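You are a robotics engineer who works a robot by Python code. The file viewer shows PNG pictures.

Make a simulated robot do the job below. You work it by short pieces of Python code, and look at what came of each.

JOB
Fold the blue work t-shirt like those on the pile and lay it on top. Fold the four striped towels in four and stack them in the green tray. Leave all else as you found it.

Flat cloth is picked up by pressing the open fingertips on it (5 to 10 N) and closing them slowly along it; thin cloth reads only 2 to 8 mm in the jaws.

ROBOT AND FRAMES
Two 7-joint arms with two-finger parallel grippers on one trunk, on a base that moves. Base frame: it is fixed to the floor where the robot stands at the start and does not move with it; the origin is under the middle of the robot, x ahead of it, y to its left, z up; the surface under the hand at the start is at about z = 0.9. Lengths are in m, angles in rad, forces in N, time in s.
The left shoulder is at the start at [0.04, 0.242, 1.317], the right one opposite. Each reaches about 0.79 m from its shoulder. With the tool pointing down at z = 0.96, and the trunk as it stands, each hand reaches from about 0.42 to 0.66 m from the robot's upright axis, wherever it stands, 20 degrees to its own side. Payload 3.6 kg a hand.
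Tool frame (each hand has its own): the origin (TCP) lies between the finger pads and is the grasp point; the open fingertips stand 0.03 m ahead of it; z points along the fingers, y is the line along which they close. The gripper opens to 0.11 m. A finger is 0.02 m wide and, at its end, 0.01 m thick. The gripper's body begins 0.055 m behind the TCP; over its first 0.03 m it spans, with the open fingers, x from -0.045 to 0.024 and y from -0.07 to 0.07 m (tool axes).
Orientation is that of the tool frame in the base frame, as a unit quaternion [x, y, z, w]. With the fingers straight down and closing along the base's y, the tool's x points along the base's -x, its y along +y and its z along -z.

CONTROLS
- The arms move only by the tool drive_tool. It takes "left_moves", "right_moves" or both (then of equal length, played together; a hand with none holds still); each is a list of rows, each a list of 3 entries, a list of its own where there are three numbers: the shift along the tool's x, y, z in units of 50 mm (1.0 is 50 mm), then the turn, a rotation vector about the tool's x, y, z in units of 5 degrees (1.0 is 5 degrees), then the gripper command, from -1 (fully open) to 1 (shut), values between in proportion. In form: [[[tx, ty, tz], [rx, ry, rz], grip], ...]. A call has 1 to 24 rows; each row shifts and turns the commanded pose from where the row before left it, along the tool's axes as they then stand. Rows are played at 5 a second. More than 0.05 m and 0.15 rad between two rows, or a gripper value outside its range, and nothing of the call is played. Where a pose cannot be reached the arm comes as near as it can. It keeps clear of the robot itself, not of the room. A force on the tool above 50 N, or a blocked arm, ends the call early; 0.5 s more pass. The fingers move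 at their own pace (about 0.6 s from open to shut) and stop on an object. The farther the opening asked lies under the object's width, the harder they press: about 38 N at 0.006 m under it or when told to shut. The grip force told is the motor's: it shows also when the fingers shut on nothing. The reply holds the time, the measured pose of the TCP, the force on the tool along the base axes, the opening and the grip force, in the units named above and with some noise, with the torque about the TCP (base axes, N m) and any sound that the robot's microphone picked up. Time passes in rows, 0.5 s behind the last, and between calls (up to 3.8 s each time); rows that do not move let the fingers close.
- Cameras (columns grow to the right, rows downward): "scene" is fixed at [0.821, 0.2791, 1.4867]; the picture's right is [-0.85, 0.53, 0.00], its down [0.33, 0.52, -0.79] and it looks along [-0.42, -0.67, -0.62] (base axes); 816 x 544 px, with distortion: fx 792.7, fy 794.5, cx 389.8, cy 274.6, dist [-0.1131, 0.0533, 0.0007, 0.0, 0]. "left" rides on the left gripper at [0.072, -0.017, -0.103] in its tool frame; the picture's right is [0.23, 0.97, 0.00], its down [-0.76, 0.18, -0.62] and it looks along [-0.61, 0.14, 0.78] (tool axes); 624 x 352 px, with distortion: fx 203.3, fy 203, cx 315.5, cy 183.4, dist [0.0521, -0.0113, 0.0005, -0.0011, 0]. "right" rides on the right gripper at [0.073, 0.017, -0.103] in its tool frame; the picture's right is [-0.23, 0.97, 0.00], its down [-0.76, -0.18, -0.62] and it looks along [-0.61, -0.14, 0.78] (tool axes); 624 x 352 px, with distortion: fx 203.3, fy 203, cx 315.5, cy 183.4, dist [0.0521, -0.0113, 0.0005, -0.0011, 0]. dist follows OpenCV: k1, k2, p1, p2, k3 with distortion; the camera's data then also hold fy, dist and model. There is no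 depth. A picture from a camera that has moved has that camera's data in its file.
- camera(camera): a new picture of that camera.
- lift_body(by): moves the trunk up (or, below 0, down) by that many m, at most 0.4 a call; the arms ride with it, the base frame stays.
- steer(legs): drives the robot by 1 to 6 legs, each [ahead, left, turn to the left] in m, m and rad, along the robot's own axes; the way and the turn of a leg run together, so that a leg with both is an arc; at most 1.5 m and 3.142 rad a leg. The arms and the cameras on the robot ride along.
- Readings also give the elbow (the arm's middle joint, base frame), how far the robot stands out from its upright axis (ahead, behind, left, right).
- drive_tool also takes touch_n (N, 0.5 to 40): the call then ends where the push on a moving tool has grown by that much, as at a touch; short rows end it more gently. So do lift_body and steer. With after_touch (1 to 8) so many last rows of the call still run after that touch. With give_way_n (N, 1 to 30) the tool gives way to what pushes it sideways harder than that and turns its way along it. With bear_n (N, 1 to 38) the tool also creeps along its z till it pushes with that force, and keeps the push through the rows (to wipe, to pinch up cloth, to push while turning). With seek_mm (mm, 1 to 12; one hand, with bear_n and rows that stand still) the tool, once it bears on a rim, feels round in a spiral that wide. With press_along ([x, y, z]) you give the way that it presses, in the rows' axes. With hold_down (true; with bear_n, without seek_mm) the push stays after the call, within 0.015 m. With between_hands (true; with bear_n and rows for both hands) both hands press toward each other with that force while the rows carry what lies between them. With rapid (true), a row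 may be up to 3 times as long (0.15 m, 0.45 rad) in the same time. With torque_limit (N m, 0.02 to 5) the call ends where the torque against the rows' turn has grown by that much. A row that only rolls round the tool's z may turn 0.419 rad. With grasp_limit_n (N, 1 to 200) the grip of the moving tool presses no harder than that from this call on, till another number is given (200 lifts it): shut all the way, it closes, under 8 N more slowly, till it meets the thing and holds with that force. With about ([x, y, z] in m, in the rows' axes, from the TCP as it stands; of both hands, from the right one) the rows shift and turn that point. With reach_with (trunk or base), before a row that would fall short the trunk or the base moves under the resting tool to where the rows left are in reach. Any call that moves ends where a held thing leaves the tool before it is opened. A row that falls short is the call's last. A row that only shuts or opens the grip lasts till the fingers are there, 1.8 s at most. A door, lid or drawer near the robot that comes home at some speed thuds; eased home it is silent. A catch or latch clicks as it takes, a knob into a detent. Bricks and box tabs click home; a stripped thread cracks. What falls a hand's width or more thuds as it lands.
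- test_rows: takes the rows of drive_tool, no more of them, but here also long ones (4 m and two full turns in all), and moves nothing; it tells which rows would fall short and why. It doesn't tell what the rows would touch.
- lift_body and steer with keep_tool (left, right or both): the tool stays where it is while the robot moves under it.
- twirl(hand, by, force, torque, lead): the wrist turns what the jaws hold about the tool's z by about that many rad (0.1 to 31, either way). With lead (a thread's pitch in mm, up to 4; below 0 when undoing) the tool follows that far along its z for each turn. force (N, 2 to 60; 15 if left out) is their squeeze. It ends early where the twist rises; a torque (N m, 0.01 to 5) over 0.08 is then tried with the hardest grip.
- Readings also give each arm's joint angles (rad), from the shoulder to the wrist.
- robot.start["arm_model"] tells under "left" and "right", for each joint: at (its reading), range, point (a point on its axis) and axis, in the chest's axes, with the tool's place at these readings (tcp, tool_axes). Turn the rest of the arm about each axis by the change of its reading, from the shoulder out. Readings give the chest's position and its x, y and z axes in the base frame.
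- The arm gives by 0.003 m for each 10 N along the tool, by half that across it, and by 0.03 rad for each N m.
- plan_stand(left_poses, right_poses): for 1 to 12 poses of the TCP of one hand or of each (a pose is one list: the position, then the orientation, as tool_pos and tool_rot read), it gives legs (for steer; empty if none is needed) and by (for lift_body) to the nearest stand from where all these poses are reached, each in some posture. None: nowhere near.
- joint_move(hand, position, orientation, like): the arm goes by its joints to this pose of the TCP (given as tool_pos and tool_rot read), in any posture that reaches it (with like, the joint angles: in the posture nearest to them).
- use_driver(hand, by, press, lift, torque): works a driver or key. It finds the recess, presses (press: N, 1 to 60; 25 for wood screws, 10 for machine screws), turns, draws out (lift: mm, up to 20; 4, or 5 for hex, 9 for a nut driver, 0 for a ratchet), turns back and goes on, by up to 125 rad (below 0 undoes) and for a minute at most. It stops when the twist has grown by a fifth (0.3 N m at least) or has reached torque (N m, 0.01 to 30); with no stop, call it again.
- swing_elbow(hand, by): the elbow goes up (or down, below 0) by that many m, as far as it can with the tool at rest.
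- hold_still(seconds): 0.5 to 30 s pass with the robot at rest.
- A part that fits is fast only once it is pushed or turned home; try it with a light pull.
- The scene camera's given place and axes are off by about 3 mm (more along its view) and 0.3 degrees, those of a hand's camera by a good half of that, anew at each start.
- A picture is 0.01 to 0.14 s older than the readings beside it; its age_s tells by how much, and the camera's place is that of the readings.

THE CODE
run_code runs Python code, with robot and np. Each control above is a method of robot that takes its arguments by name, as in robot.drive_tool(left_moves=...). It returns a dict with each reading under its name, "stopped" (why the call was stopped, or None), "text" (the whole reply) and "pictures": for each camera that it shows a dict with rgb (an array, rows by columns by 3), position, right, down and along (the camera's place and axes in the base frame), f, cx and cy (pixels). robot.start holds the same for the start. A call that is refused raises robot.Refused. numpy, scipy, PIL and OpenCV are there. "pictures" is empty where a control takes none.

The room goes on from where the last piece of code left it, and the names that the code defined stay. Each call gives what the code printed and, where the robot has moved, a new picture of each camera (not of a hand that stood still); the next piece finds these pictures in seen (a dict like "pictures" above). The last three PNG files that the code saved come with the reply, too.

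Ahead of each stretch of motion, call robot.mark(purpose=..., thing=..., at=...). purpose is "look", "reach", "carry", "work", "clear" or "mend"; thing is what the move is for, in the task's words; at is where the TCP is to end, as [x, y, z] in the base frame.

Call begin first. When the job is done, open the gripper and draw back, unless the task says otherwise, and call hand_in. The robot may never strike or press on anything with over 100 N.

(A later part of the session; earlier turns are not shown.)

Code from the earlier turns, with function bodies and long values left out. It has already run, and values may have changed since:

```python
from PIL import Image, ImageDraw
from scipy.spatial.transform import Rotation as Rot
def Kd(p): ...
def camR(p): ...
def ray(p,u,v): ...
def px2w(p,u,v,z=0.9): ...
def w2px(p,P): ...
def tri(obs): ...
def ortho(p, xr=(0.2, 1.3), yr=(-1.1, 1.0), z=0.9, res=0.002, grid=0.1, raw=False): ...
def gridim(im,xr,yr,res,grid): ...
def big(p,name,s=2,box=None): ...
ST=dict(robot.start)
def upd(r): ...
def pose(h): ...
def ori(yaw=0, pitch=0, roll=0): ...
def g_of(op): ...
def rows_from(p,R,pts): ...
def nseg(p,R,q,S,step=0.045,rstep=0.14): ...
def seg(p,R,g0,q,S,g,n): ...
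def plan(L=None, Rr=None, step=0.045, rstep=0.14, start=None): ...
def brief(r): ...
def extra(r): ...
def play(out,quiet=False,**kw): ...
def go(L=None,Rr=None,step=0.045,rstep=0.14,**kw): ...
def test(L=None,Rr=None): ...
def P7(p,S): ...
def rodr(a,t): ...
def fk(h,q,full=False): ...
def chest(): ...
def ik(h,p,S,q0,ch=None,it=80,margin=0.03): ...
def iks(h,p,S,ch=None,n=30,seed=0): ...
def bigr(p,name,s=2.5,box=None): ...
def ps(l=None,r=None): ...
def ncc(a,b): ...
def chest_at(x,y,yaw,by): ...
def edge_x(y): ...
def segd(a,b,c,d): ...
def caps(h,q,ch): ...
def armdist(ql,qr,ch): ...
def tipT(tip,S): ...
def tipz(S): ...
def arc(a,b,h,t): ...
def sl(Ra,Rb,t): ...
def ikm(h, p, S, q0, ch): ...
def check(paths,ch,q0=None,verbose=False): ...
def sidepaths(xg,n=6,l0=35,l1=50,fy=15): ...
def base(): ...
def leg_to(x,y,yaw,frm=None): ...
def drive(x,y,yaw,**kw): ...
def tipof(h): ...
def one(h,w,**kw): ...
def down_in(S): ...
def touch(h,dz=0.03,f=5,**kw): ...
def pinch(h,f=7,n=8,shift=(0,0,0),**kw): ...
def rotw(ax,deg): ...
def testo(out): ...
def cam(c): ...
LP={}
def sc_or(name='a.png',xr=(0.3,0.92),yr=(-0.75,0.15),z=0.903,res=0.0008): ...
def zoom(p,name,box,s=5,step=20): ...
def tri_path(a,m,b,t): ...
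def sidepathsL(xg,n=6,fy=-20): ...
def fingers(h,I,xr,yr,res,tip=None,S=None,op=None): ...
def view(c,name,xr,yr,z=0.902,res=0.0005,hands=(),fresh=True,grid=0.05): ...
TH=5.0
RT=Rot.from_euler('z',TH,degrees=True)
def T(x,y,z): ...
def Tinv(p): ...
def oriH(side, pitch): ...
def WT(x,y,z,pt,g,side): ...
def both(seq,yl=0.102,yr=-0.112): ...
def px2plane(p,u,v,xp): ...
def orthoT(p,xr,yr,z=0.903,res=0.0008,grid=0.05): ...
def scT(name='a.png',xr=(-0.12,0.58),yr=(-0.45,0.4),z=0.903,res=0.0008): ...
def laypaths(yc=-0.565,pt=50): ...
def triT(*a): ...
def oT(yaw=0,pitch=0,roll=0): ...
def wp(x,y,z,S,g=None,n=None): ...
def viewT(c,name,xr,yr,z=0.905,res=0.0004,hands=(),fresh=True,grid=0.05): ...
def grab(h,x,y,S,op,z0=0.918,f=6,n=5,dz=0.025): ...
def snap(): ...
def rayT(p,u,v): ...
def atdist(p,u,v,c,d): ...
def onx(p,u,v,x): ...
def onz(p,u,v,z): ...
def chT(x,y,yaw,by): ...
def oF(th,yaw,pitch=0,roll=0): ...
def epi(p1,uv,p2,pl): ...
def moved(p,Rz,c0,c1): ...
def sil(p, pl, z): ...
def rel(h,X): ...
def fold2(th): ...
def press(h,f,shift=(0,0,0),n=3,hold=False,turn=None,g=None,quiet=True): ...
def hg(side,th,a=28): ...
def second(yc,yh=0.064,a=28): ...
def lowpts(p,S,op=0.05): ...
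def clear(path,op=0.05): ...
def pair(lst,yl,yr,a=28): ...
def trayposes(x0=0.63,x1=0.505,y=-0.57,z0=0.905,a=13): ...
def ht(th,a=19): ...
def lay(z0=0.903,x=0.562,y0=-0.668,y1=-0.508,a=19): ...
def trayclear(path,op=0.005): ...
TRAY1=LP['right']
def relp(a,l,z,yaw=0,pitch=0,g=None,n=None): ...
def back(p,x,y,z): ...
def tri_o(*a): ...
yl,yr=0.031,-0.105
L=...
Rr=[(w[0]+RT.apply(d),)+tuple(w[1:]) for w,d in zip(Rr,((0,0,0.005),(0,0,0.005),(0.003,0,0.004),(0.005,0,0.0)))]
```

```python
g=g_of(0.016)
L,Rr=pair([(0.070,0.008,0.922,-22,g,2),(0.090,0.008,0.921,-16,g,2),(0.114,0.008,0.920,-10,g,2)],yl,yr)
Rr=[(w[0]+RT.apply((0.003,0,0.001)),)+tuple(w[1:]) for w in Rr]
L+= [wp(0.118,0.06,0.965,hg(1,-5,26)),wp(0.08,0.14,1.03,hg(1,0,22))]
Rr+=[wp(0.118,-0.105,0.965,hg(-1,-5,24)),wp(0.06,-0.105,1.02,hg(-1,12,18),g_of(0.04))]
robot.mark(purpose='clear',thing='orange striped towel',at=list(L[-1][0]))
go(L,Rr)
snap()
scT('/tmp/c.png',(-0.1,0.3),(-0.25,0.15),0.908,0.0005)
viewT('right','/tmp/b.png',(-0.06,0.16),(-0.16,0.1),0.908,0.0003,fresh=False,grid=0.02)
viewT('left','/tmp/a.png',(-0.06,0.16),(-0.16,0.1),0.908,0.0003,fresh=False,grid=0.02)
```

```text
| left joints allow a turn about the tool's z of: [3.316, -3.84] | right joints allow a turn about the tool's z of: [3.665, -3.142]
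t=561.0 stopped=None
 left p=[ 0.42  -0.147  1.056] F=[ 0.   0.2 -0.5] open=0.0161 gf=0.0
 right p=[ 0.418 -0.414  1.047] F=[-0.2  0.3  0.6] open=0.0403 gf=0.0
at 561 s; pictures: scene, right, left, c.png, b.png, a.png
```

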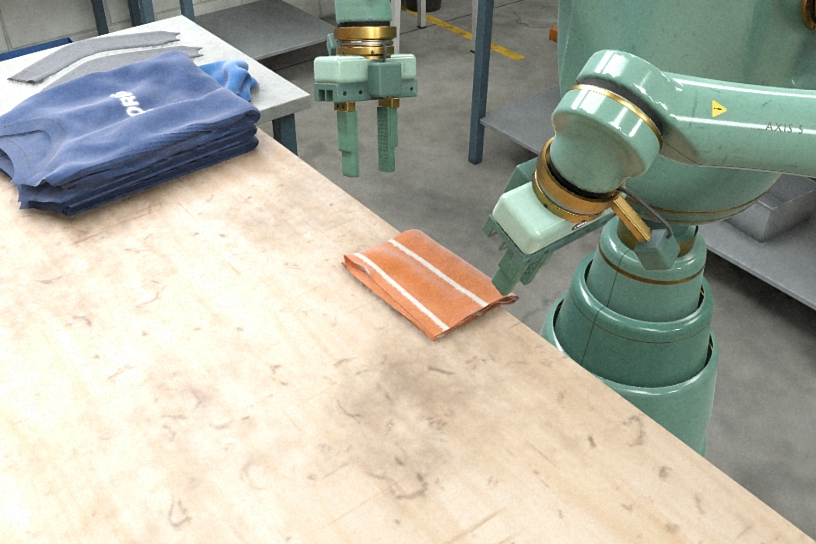

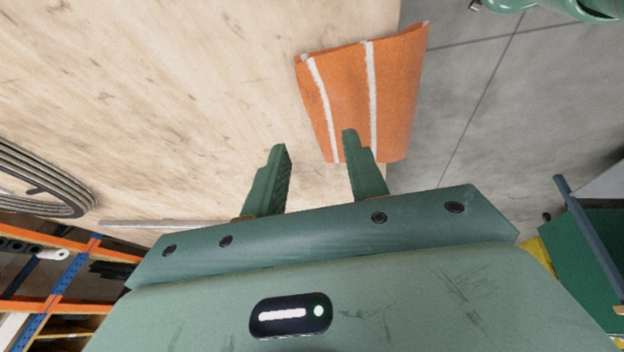

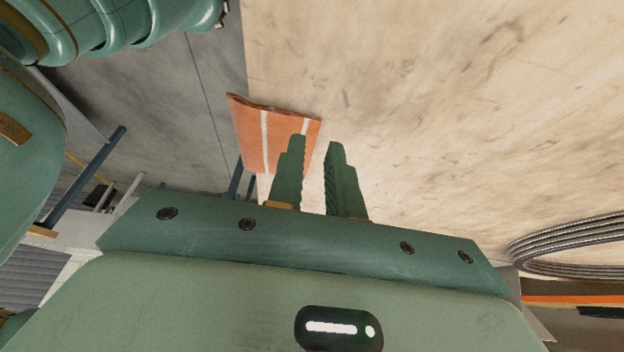

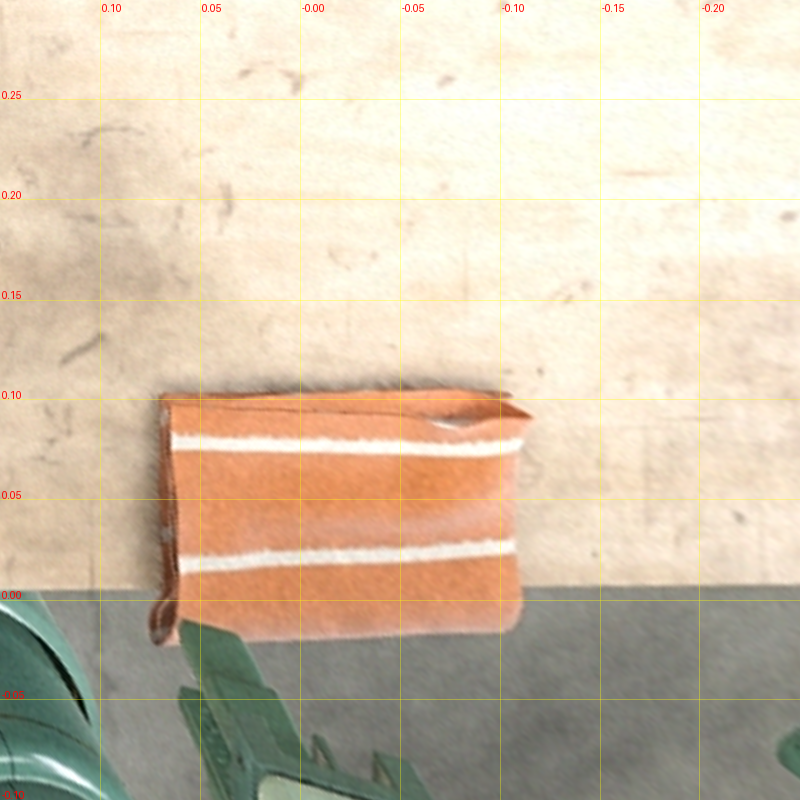

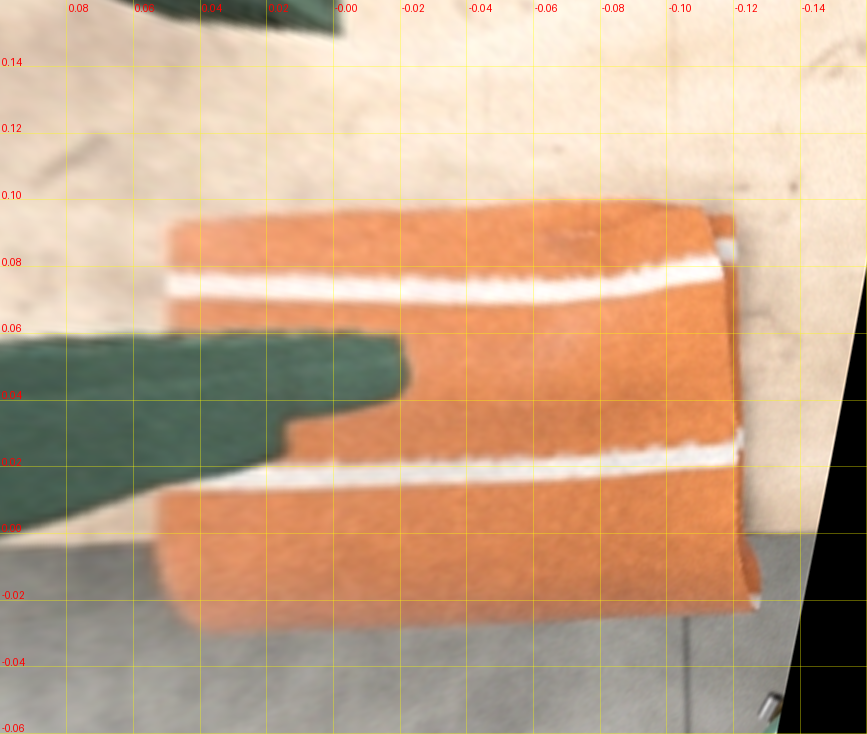

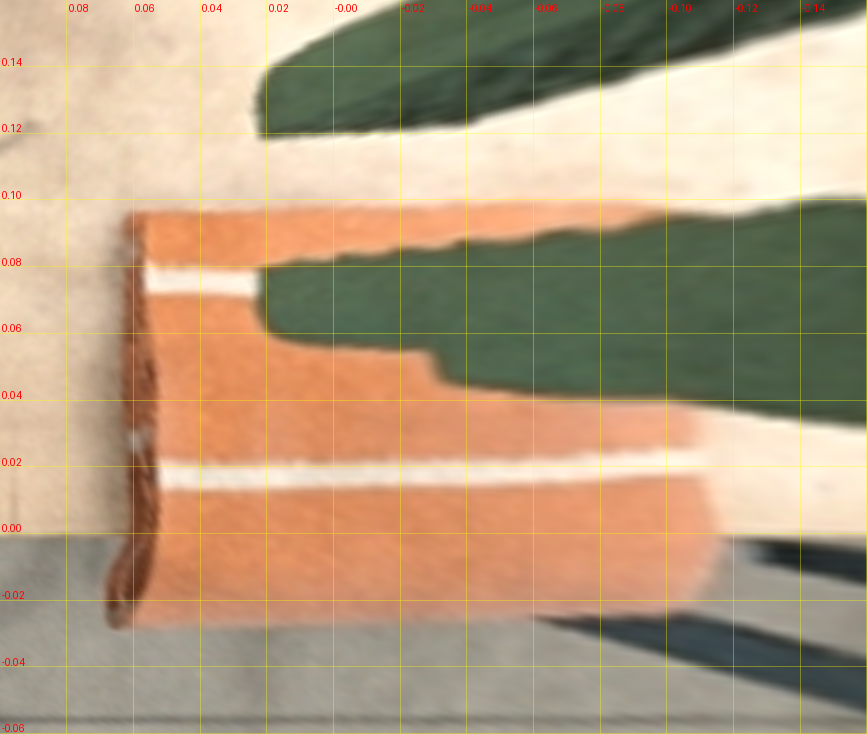

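```python
ym=-0.020
Rr=[wp(-0.03,ym-0.05,1.0,hg(-1,42,16),g_of(0.055)),wp(-0.072,ym-0.018,0.91,hg(-1,86,16),g_of(0.055))]
L=[wp(0.03,0.20,1.08,oT(-80,20)),wp(-0.02,0.24,1.10,oT(-70,20))]
robot.mark(purpose='reach',thing='orange striped towel',at=list(tipT(T(-0.008,ym,0.905),hg(-1,86,16))))
go(L,Rr)
P=cam('right')
zoom(P,'/tmp/a.png',(200,40,440,220),4)
print(Tinv(tipof('right')))
```

```text
| left joints allow a turn about the tool's z of: [3.84, -3.316] | right joints allow a turn about the tool's z of: [3.142, -5.061]
t=563.5 stopped=None
 left p=[ 0.306 -0.058  1.129] F=[-0.4  0.1 -0.6] open=0.0161 gf=0.1
 right p=[ 0.255 -0.36   0.913] F=[ 0.3 -0.5 -0.2] open=0.0553 gf=0.0
[-0.074 -0.038  0.911]
at 563 s; pictures: scene, right, left, a.png
```

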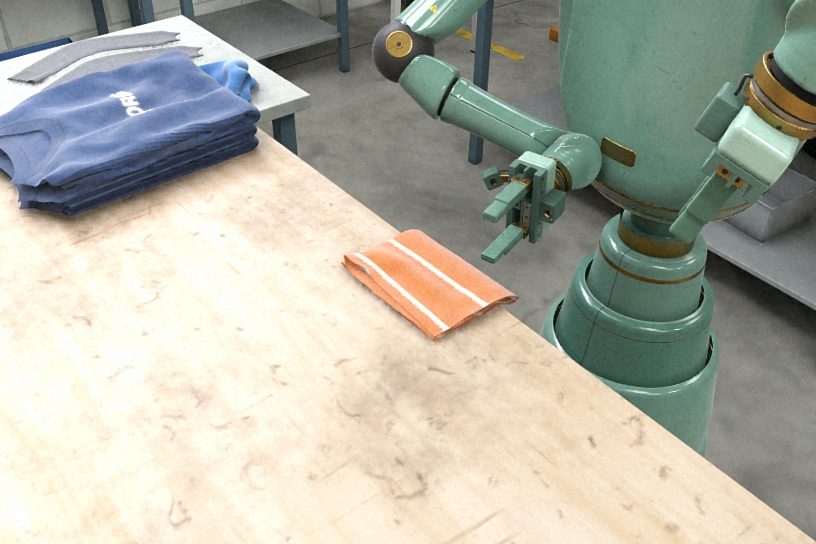

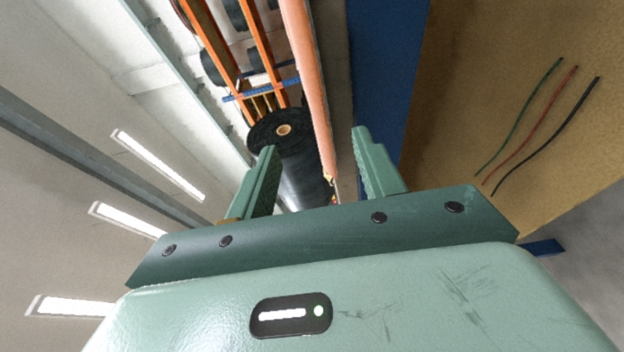

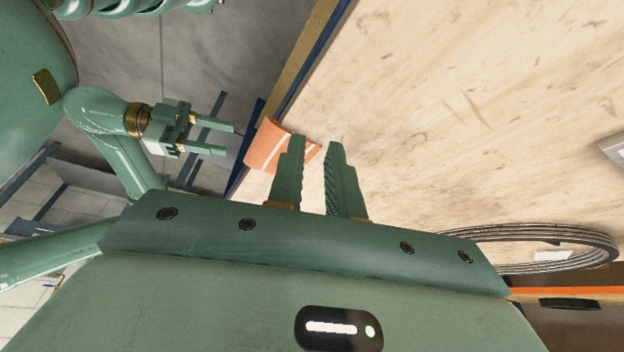

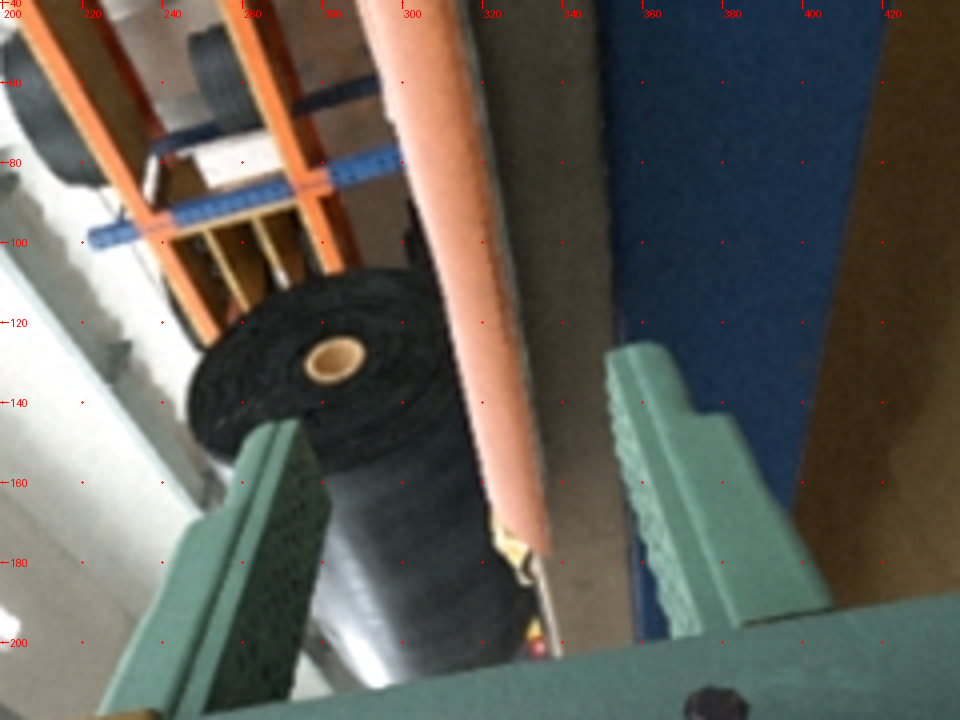

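```python
for u,v in((311,120),(330,120),(315,140),(333,140)): print(onx(P,u,v,-0.022).round(4))
one('right',[wp(-0.035,ym-0.007,0.904,hg(-1,86,16),None,2),wp(-0.0095,ym,0.904,hg(-1,86,16),None,3),wp(-0.0095,ym,0.905,hg(-1,86,16),1.0,4),(None,None,1.0,1)])
print(Tinv(tipof('right')))
P=cam('right')
zoom(P,'/tmp/a.png',(200,40,440,220),4)
scT('/tmp/c.png',(-0.1,0.2),(-0.2,0.15),0.908,0.0005)
```

```text
[-0.022 -0.025  0.911]
[-0.022 -0.019  0.893]
[-0.022  0.     0.913]
[-0.022  0.007  0.894]
  | right joints allow a turn about the tool's z of: [3.142, -4.712]
t=566.8 stopped=None
 left p=[ 0.306 -0.058  1.129] F=[-0.2  0.3 -0.6] open=0.0161 gf=0.0
 right p=[ 0.318 -0.336  0.907] F=[ 0.3 -0.2  0.1] open=0.0045 gf=37.9
[-0.009 -0.02   0.905]
at 567 s; pictures: scene, right, a.png, c.png
```

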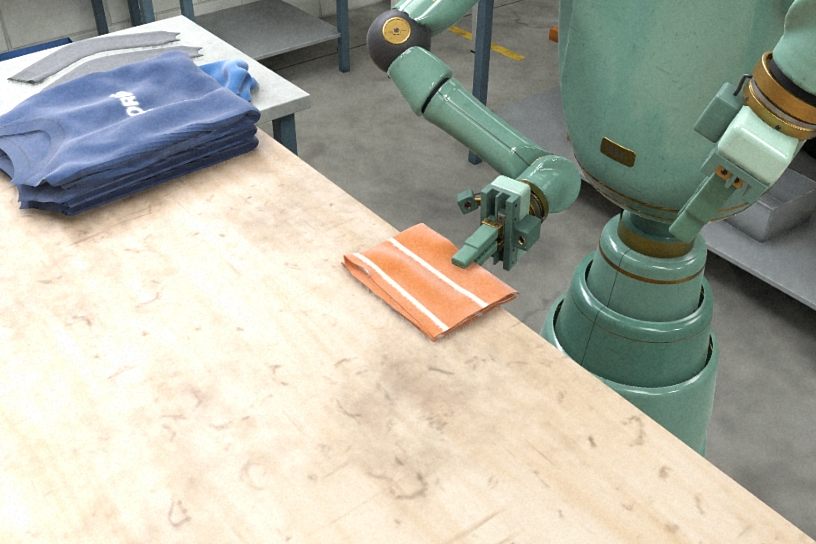

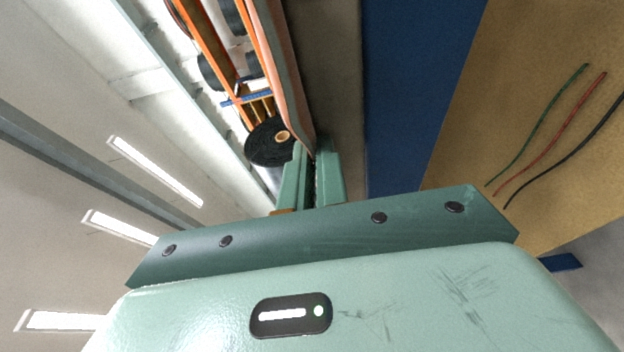

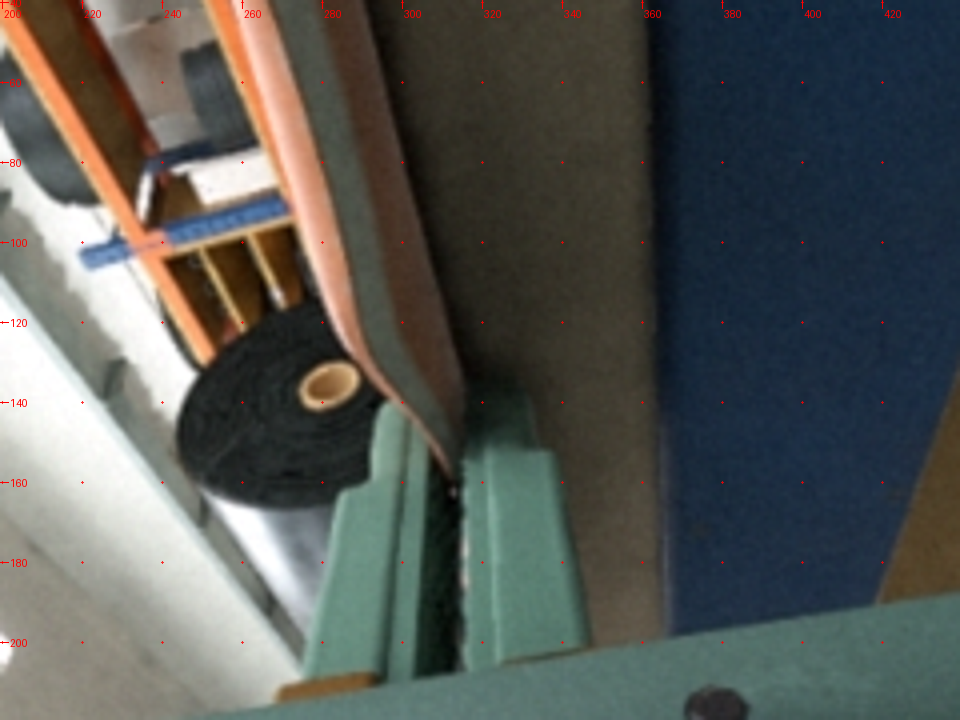

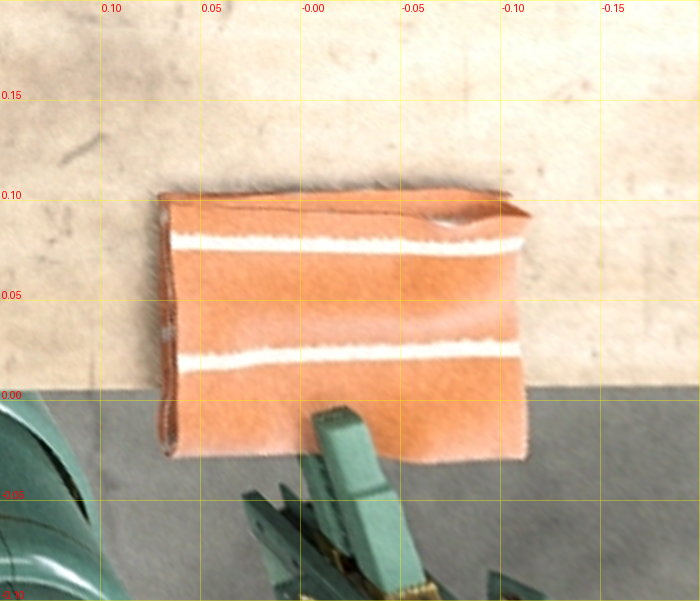

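```python
robot.mark(purpose='carry',thing='orange striped towel',at=list(lay(0.913,0.575)[-1][0]))
one('right',[wp(-0.010,ym,0.935,hg(-1,72,16),None,2),wp(-0.005,ym-0.01,1.01,hg(-1,35,15)),wp(-0.02,ym-0.04,1.12,hg(-1,0,14))])
snap()
zoom(LP['scene'],'/tmp/a.png',(280,0,600,260),3)
```

```text
| right joints allow a turn about the tool's z of: [3.316, -4.014]
t=570.3 stopped=None
 left p=[ 0.306 -0.058  1.129] F=[-0.1  0.1 -0.7] open=0.0161 gf=0.0
 right p=[ 0.339 -0.374  1.148] F=[-0.1  0.3  0.3] open=0.0043 gf=38.4
at 571 s; pictures: scene, right, a.png
```

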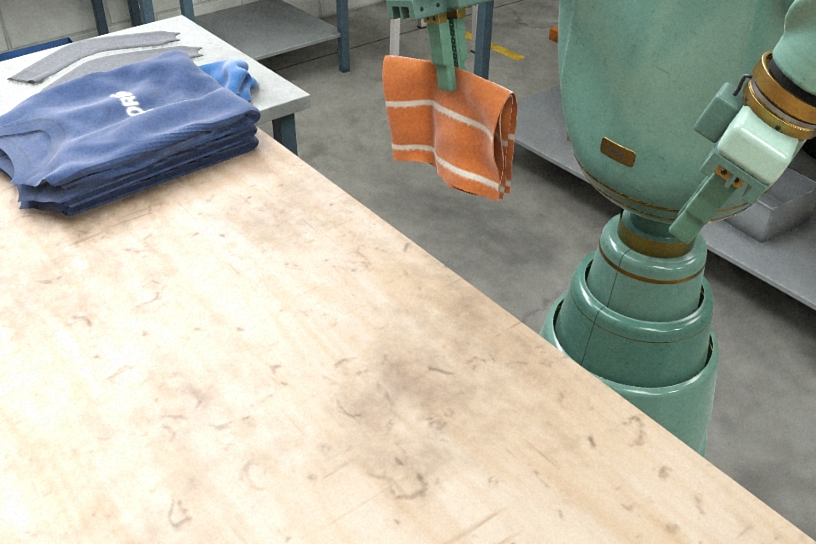

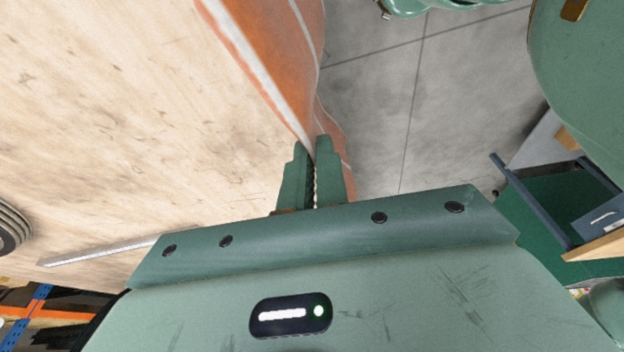

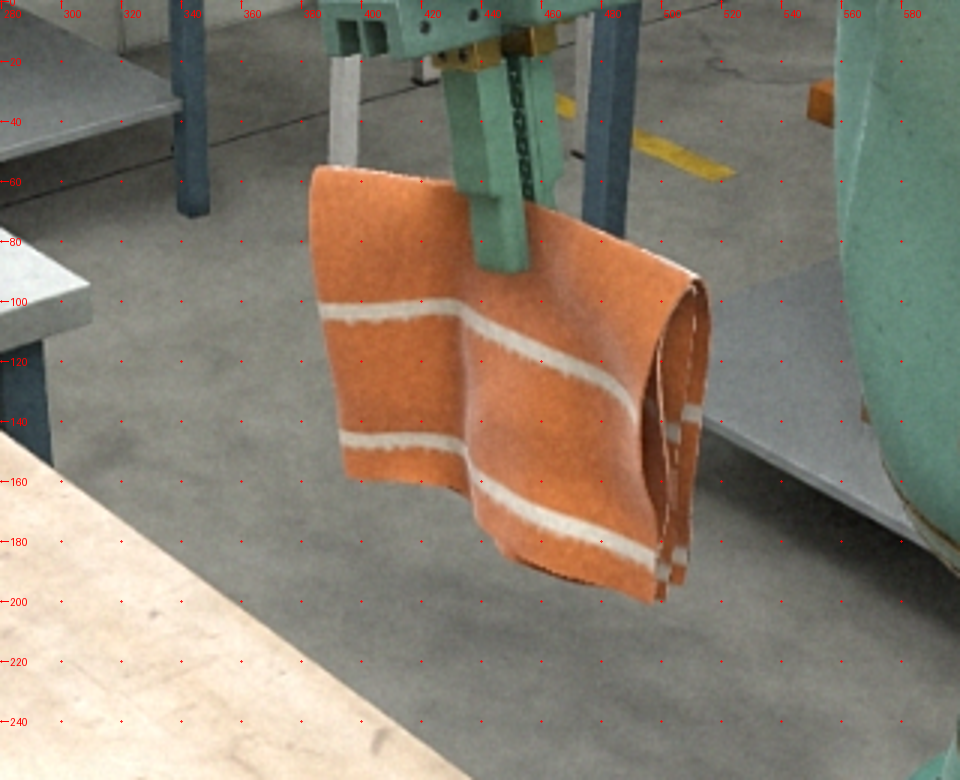

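```python
for u,v in((511,92),(384,56),(497,200),(395,158)): print(onx(LP['scene'],u,v,-0.016).round(4))
print(ST['trunk travel left (down, up)'],ST['chest position'],ST['stands out'])
TRAY1.keys()
orthoT(TRAY1,(0.42,0.72),(-0.75,-0.4),0.912,0.0004).save('/tmp/a.png')
```

```text
[-0.016  0.035  1.149]
[-0.016 -0.175  1.117]
[-0.016  0.03   1.02 ]
[-0.016 -0.153  0.989]
[-0.345, 0.418] [-0.0684, -0.3872, 1.2316] [0.5, 0.31, 0.59, 0.4]
at 571 s; pictures: a.png
```

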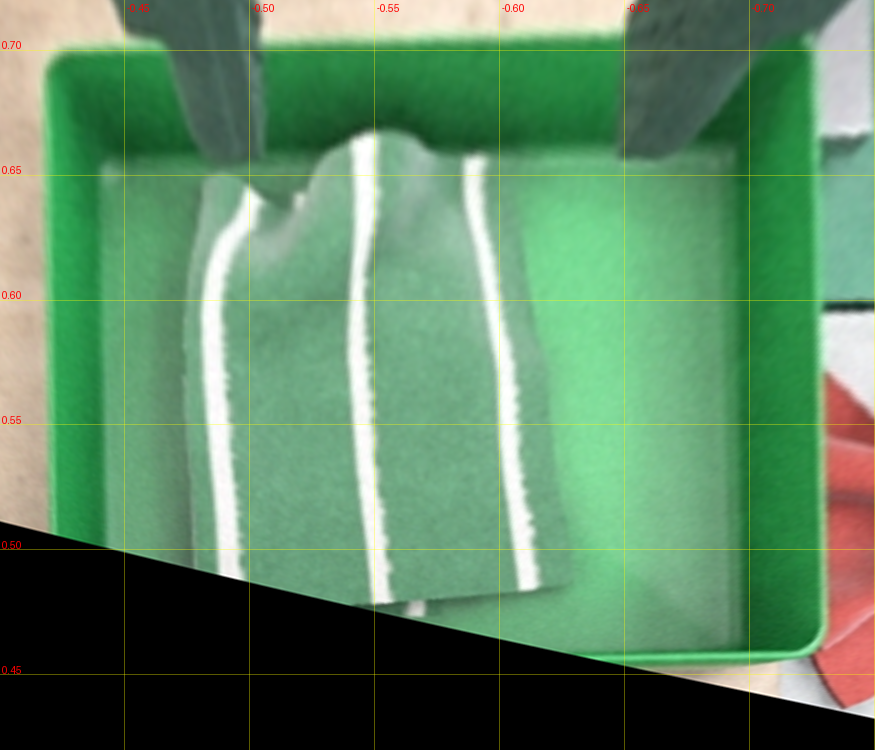

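```python
zoom(LP['left'],'/tmp/a.png',(140,60,400,230),4)
zoom(LP['right'],'/tmp/b.png',(160,0,420,220),4)
```

```text
at 571 s; pictures: a.png, b.png
```

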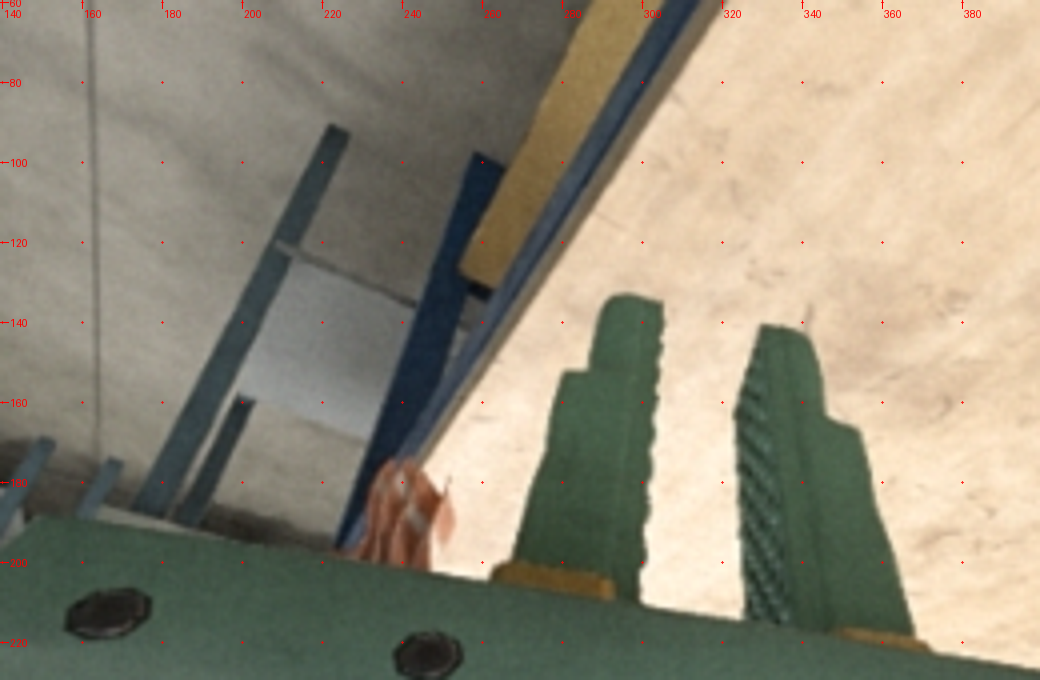

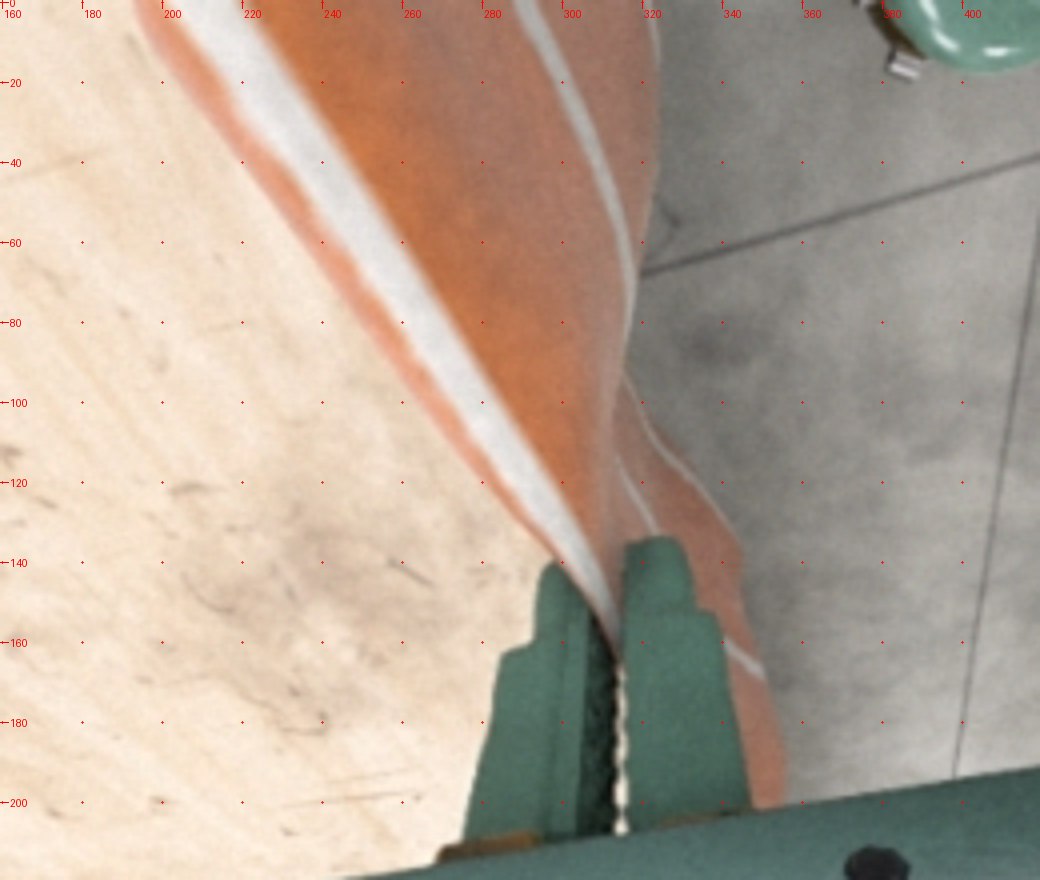

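```python
def lay2(z0,x=0.575,ye=-0.618,y1=-0.505,a=15):
    return [wp(x,ye-0.012,z0+0.20,ht(0,a)),wp(x,ye-0.012,z0+0.135,ht(3,a),None,2),wp(x,ye+0.003,z0+0.112,ht(8,a),None,2),wp(x,ye+0.025,z0+0.097,ht(12,a),None,2),wp(x,ye+0.065,z0+0.066,ht(18,a),None,3),wp(x,y1,z0+0.019,ht(26,a),None,4)]
W=lay2(0.912)
print(trayclear(W), [lowpts(w[0],w[1],0.005)[:4,2].min().round(3) for w in W])
qn={h:ST[h+'_joint angles'] for h in('left','right')}
for bx,by_,yw in((-0.278,-0.415,55),(-0.285,-0.42,55),(-0.29,-0.42,60),(-0.295,-0.425,60),(-0.30,-0.425,65),(-0.29,-0.42,70),(-0.30,-0.425,75)):
    pth=[wp(0.05,-0.15,1.14,hg(-1,0,15)),wp(0.2,-0.3,1.15,Rot.from_euler('z',-30,degrees=True)*hg(-1,0,15)),wp(0.4,-0.5,1.15,Rot.from_euler('z',-65,degrees=True)*hg(-1,0,15))]+W
    print(bx,by_,yw,check({'right':pth},chT(bx,by_,yw,-0.085),qn), check({'right':W},chT(bx,by_,yw,-0.085),qn))
```

```text
0.0135 [np.float64(1.109), np.float64(1.044), np.float64(1.02), np.float64(1.004), np.float64(0.972), np.float64(0.923)]
-0.278 -0.415 55 ({'right': 0.0002}, 9.0, 1.169, 0.19) ({'right': 0.0002}, 9.0, 1.17, 0.67)
-0.285 -0.42 55 ({'right': 0.0002}, 9.0, 1.167, 0.22) ({'right': 0.0001}, 9.0, 1.168, 0.59)
-0.29 -0.42 60 ({'right': 0.0002}, 9.0, 1.176, 0.18) ({'right': 0.0002}, 9.0, 1.177, 0.54)
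-0.295 -0.425 60 ({'right': 0.0002}, 9.0, 1.173, 0.2) ({'right': 0.0002}, 9.0, 1.174, 0.47)
-0.3 -0.425 65 ({'right': 0.0002}, 9.0, 1.184, 0.17) ({'right': 0.0002}, 9.0, 1.185, 0.31)
-0.29 -0.42 70 ({'right': 0.0002}, 9.0, 1.213, 0.09) ({'right': 0.0002}, 9.0, 1.213, 0.44)
-0.3 -0.425 75 ({'right': 0.024}, 9.0, 1.167, 0.03) ({'right': 0.024}, 9.0, 1.167, 0.03)
at 571 s; pictures: none, as the robot has not moved
```

```python
b=T(-0.288,-0.412,0.9);r=drive(b[0],b[1],TH+56)
print(Tinv(np.r_[base()[:2],0]),Tinv(tipof('right')),Tinv(tipof('left')))
p,S=pose('right');print((RT.inv()*S*hg(-1,0,14).inv()*RT).as_euler('zyx',degrees=True))
```

```text
t=574.1 stopped=None
 left p=[ 0.062 -0.214  1.13 ] F=[-0.3  0.  -0.9] open=0.0161 gf=0.0
 right p=[ 0.341 -0.366  1.149] F=[-0.4  0.1  0.3] open=0.0042 gf=38.3
 base [ 0.103 -0.743] 60.8
[-0.287 -0.415  0.   ] [-0.023 -0.055  1.119] [-0.272  0.113  1.101]
[55.54  -0.211  0.294]
at 575 s; pictures: scene, right, left
```

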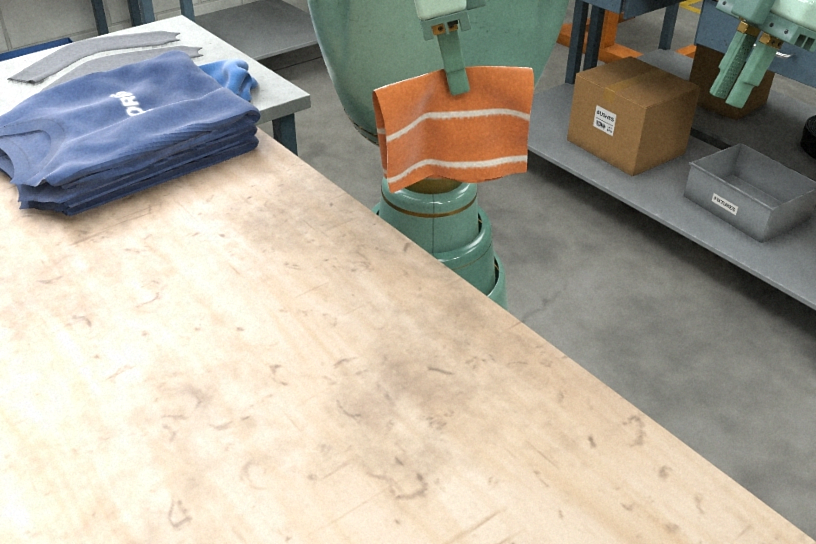

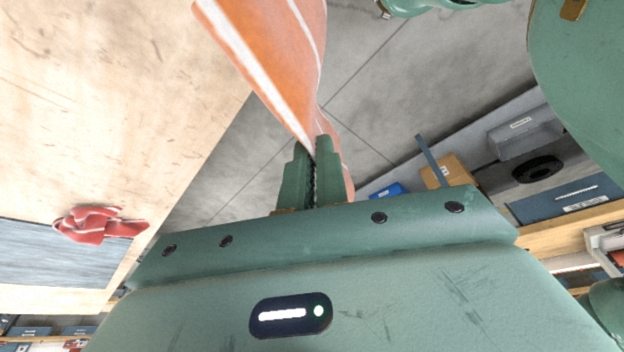

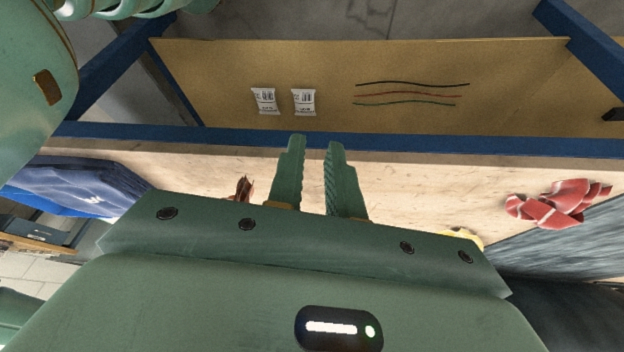

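```python
RZ=lambda a:Rot.from_euler('z',a,degrees=True)
W=lay2(0.912)
pth=[wp(0.20,-0.16,1.14,RZ(12)*hg(-1,0,14)),wp(0.43,-0.38,1.14,RZ(-45)*hg(-1,0,15)),wp(0.555,-0.57,1.125,RZ(-82)*hg(-1,0,15)),W[0]]
test(Rr=pth+W[1:])
one('right',pth)
print(Tinv(tipof('right')))
P=cam('right');Image.fromarray(P['rgb']).resize((1248,704),Image.LANCZOS).save('/tmp/a.png')
viewT('right','/tmp/b.png',(0.42,0.72),(-0.75,-0.4),0.912,fresh=False)
```

```text
every row is in reach
  | right joints allow a turn about the tool's z of: [2.269, -3.665]
t=581.1 stopped=None
 left p=[ 0.062 -0.214  1.129] F=[-0.3  0.  -0.7] open=0.0161 gf=0.0
 right p=[ 0.974 -0.882  1.143] F=[-0.6  0.   0.2] open=0.0042 gf=38.1
[ 0.576 -0.629  1.114]
at 582 s; pictures: scene, right, a.png, b.png
```

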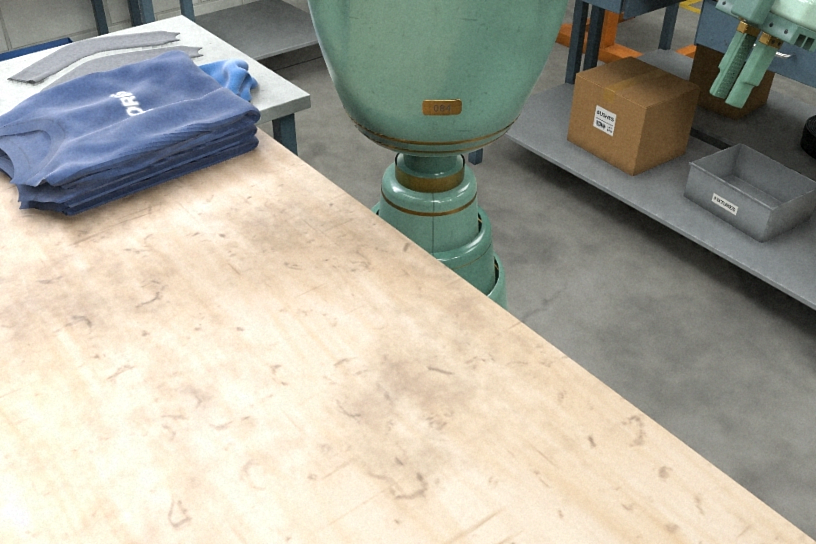

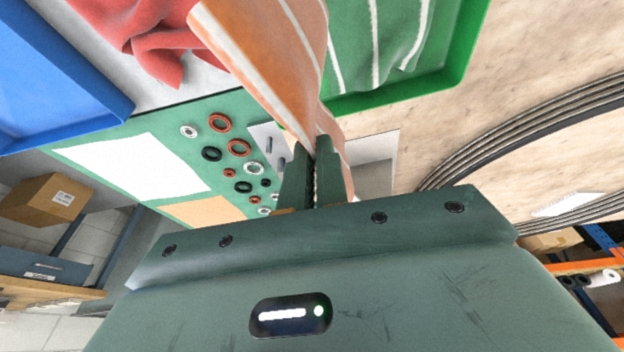

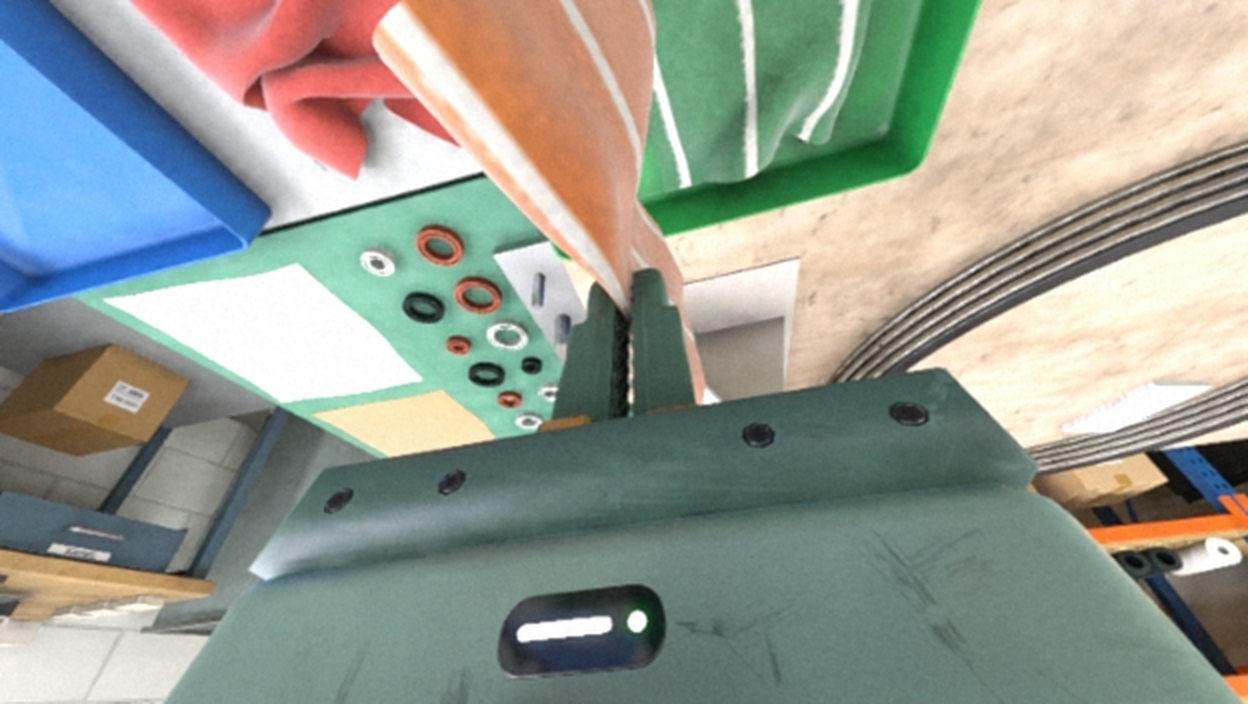

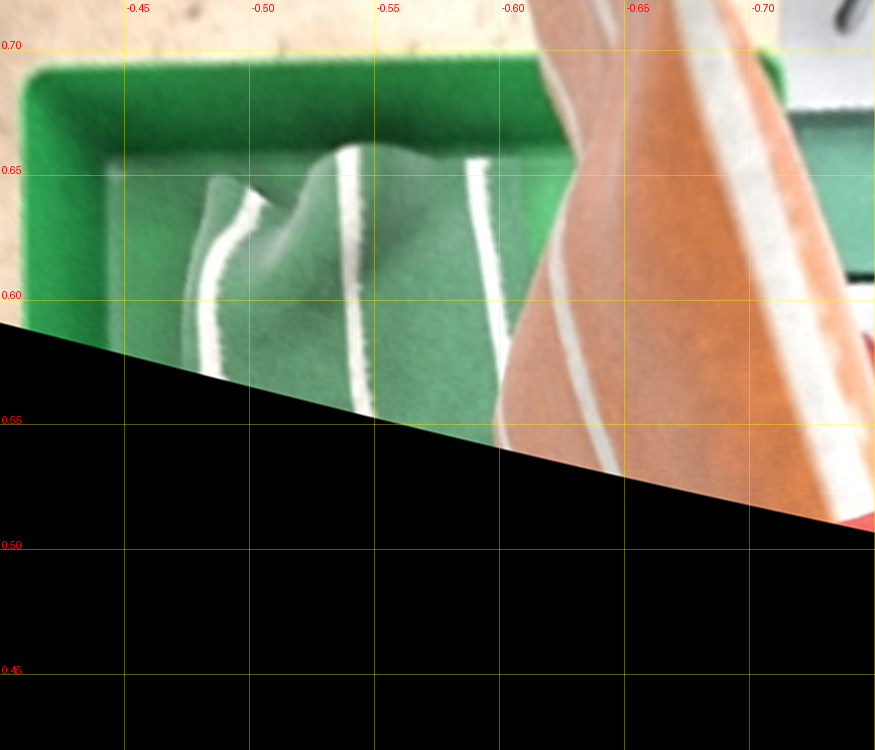

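```python
W=lay2(0.912,x=0.572,ye=-0.624,a=16)
one('right',W[1:])
print(Tinv(tipof('right')))
P=cam('right');Image.fromarray(P['rgb']).resize((1248,704),Image.LANCZOS).save('/tmp/a.png')
viewT('right','/tmp/b.png',(0.42,0.72),(-0.75,-0.4),0.92,fresh=False)
```

```text
| right joints allow a turn about the tool's z of: [1.92, -4.014]
t=585.8 stopped=None
 left p=[ 0.062 -0.214  1.129] F=[-0.2  0.1 -0.5] open=0.0161 gf=0.1
 right p=[ 0.957 -0.747  0.956] F=[-0.3 -0.5 -0.3] open=0.0042 gf=37.6
[ 0.571 -0.506  0.93 ]
at 586 s; pictures: scene, right, a.png, b.png
```

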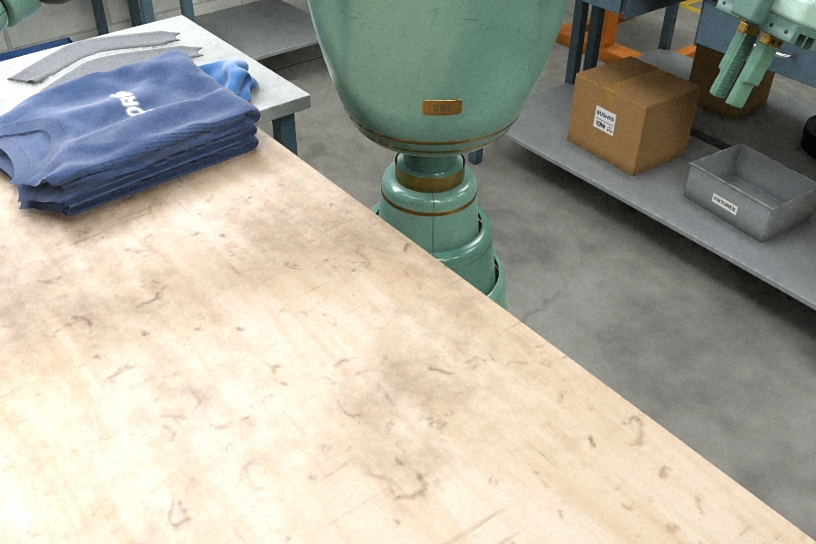

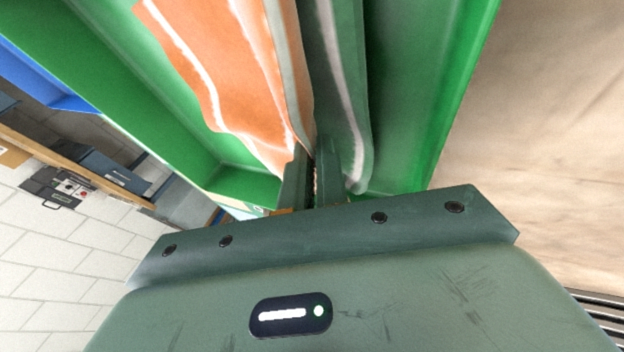

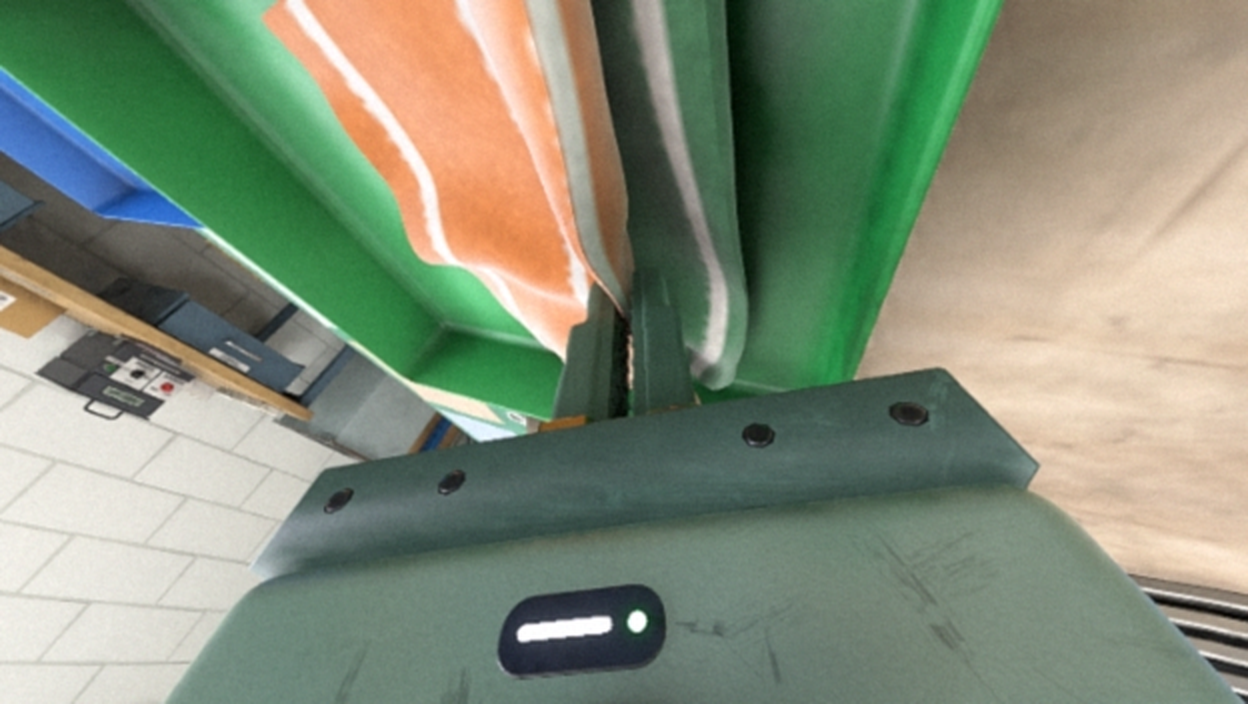

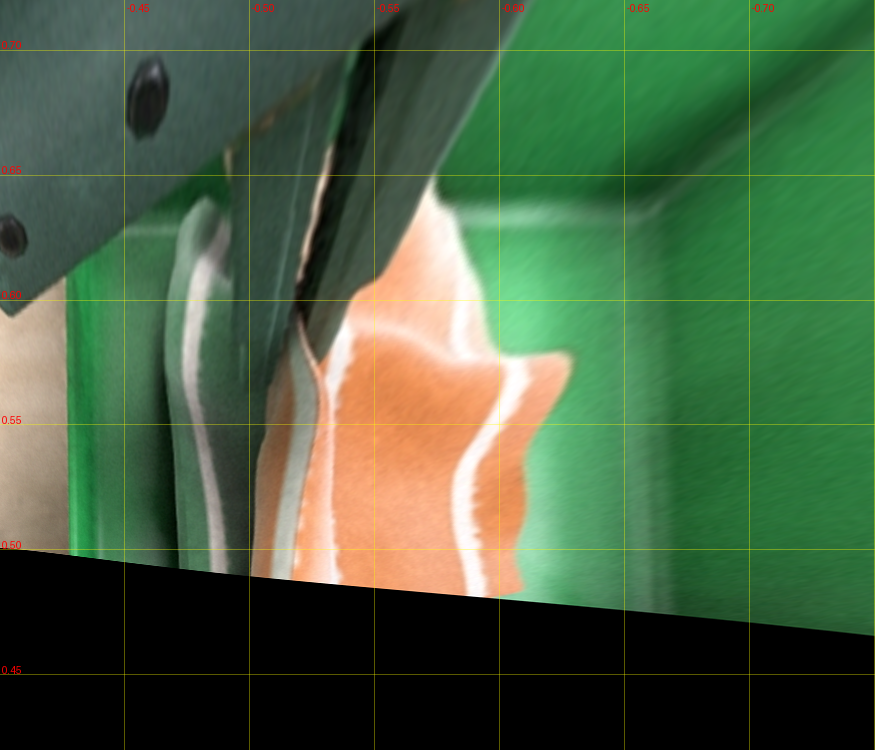

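```python
g=g_of(0.02)
robot.mark(purpose='clear',thing='orange striped towel',at=list(wp(0.53,-0.55,1.10,ht(0,12))[0]))
one('right',[wp(0.572,-0.503,0.931,ht(26,16),g,2),wp(0.570,-0.485,0.94,ht(26,16),g,2),wp(0.566,-0.468,0.965,ht(24,16),g,2),wp(0.55,-0.50,1.04,ht(10,14),g_of(0.06)),wp(0.53,-0.55,1.09,ht(0,12),g_of(0.095))])
P=cam('right');Image.fromarray(P['rgb']).resize((1248,704),Image.LANCZOS).save('/tmp/a.png')
viewT('right','/tmp/b.png',(0.42,0.72),(-0.75,-0.4),0.922,fresh=False)
```

```text
| right joints allow a turn about the tool's z of: [1.745, -4.014]
t=588.5 stopped=None
 left p=[ 0.062 -0.214  1.129] F=[-0.2  0.3 -0.8] open=0.0161 gf=0.2
 right p=[ 0.923 -0.806  1.119] F=[-0.5 -0.1  0.3] open=0.0952 gf=0.1
at 589 s; pictures: scene, right, a.png, b.png
```

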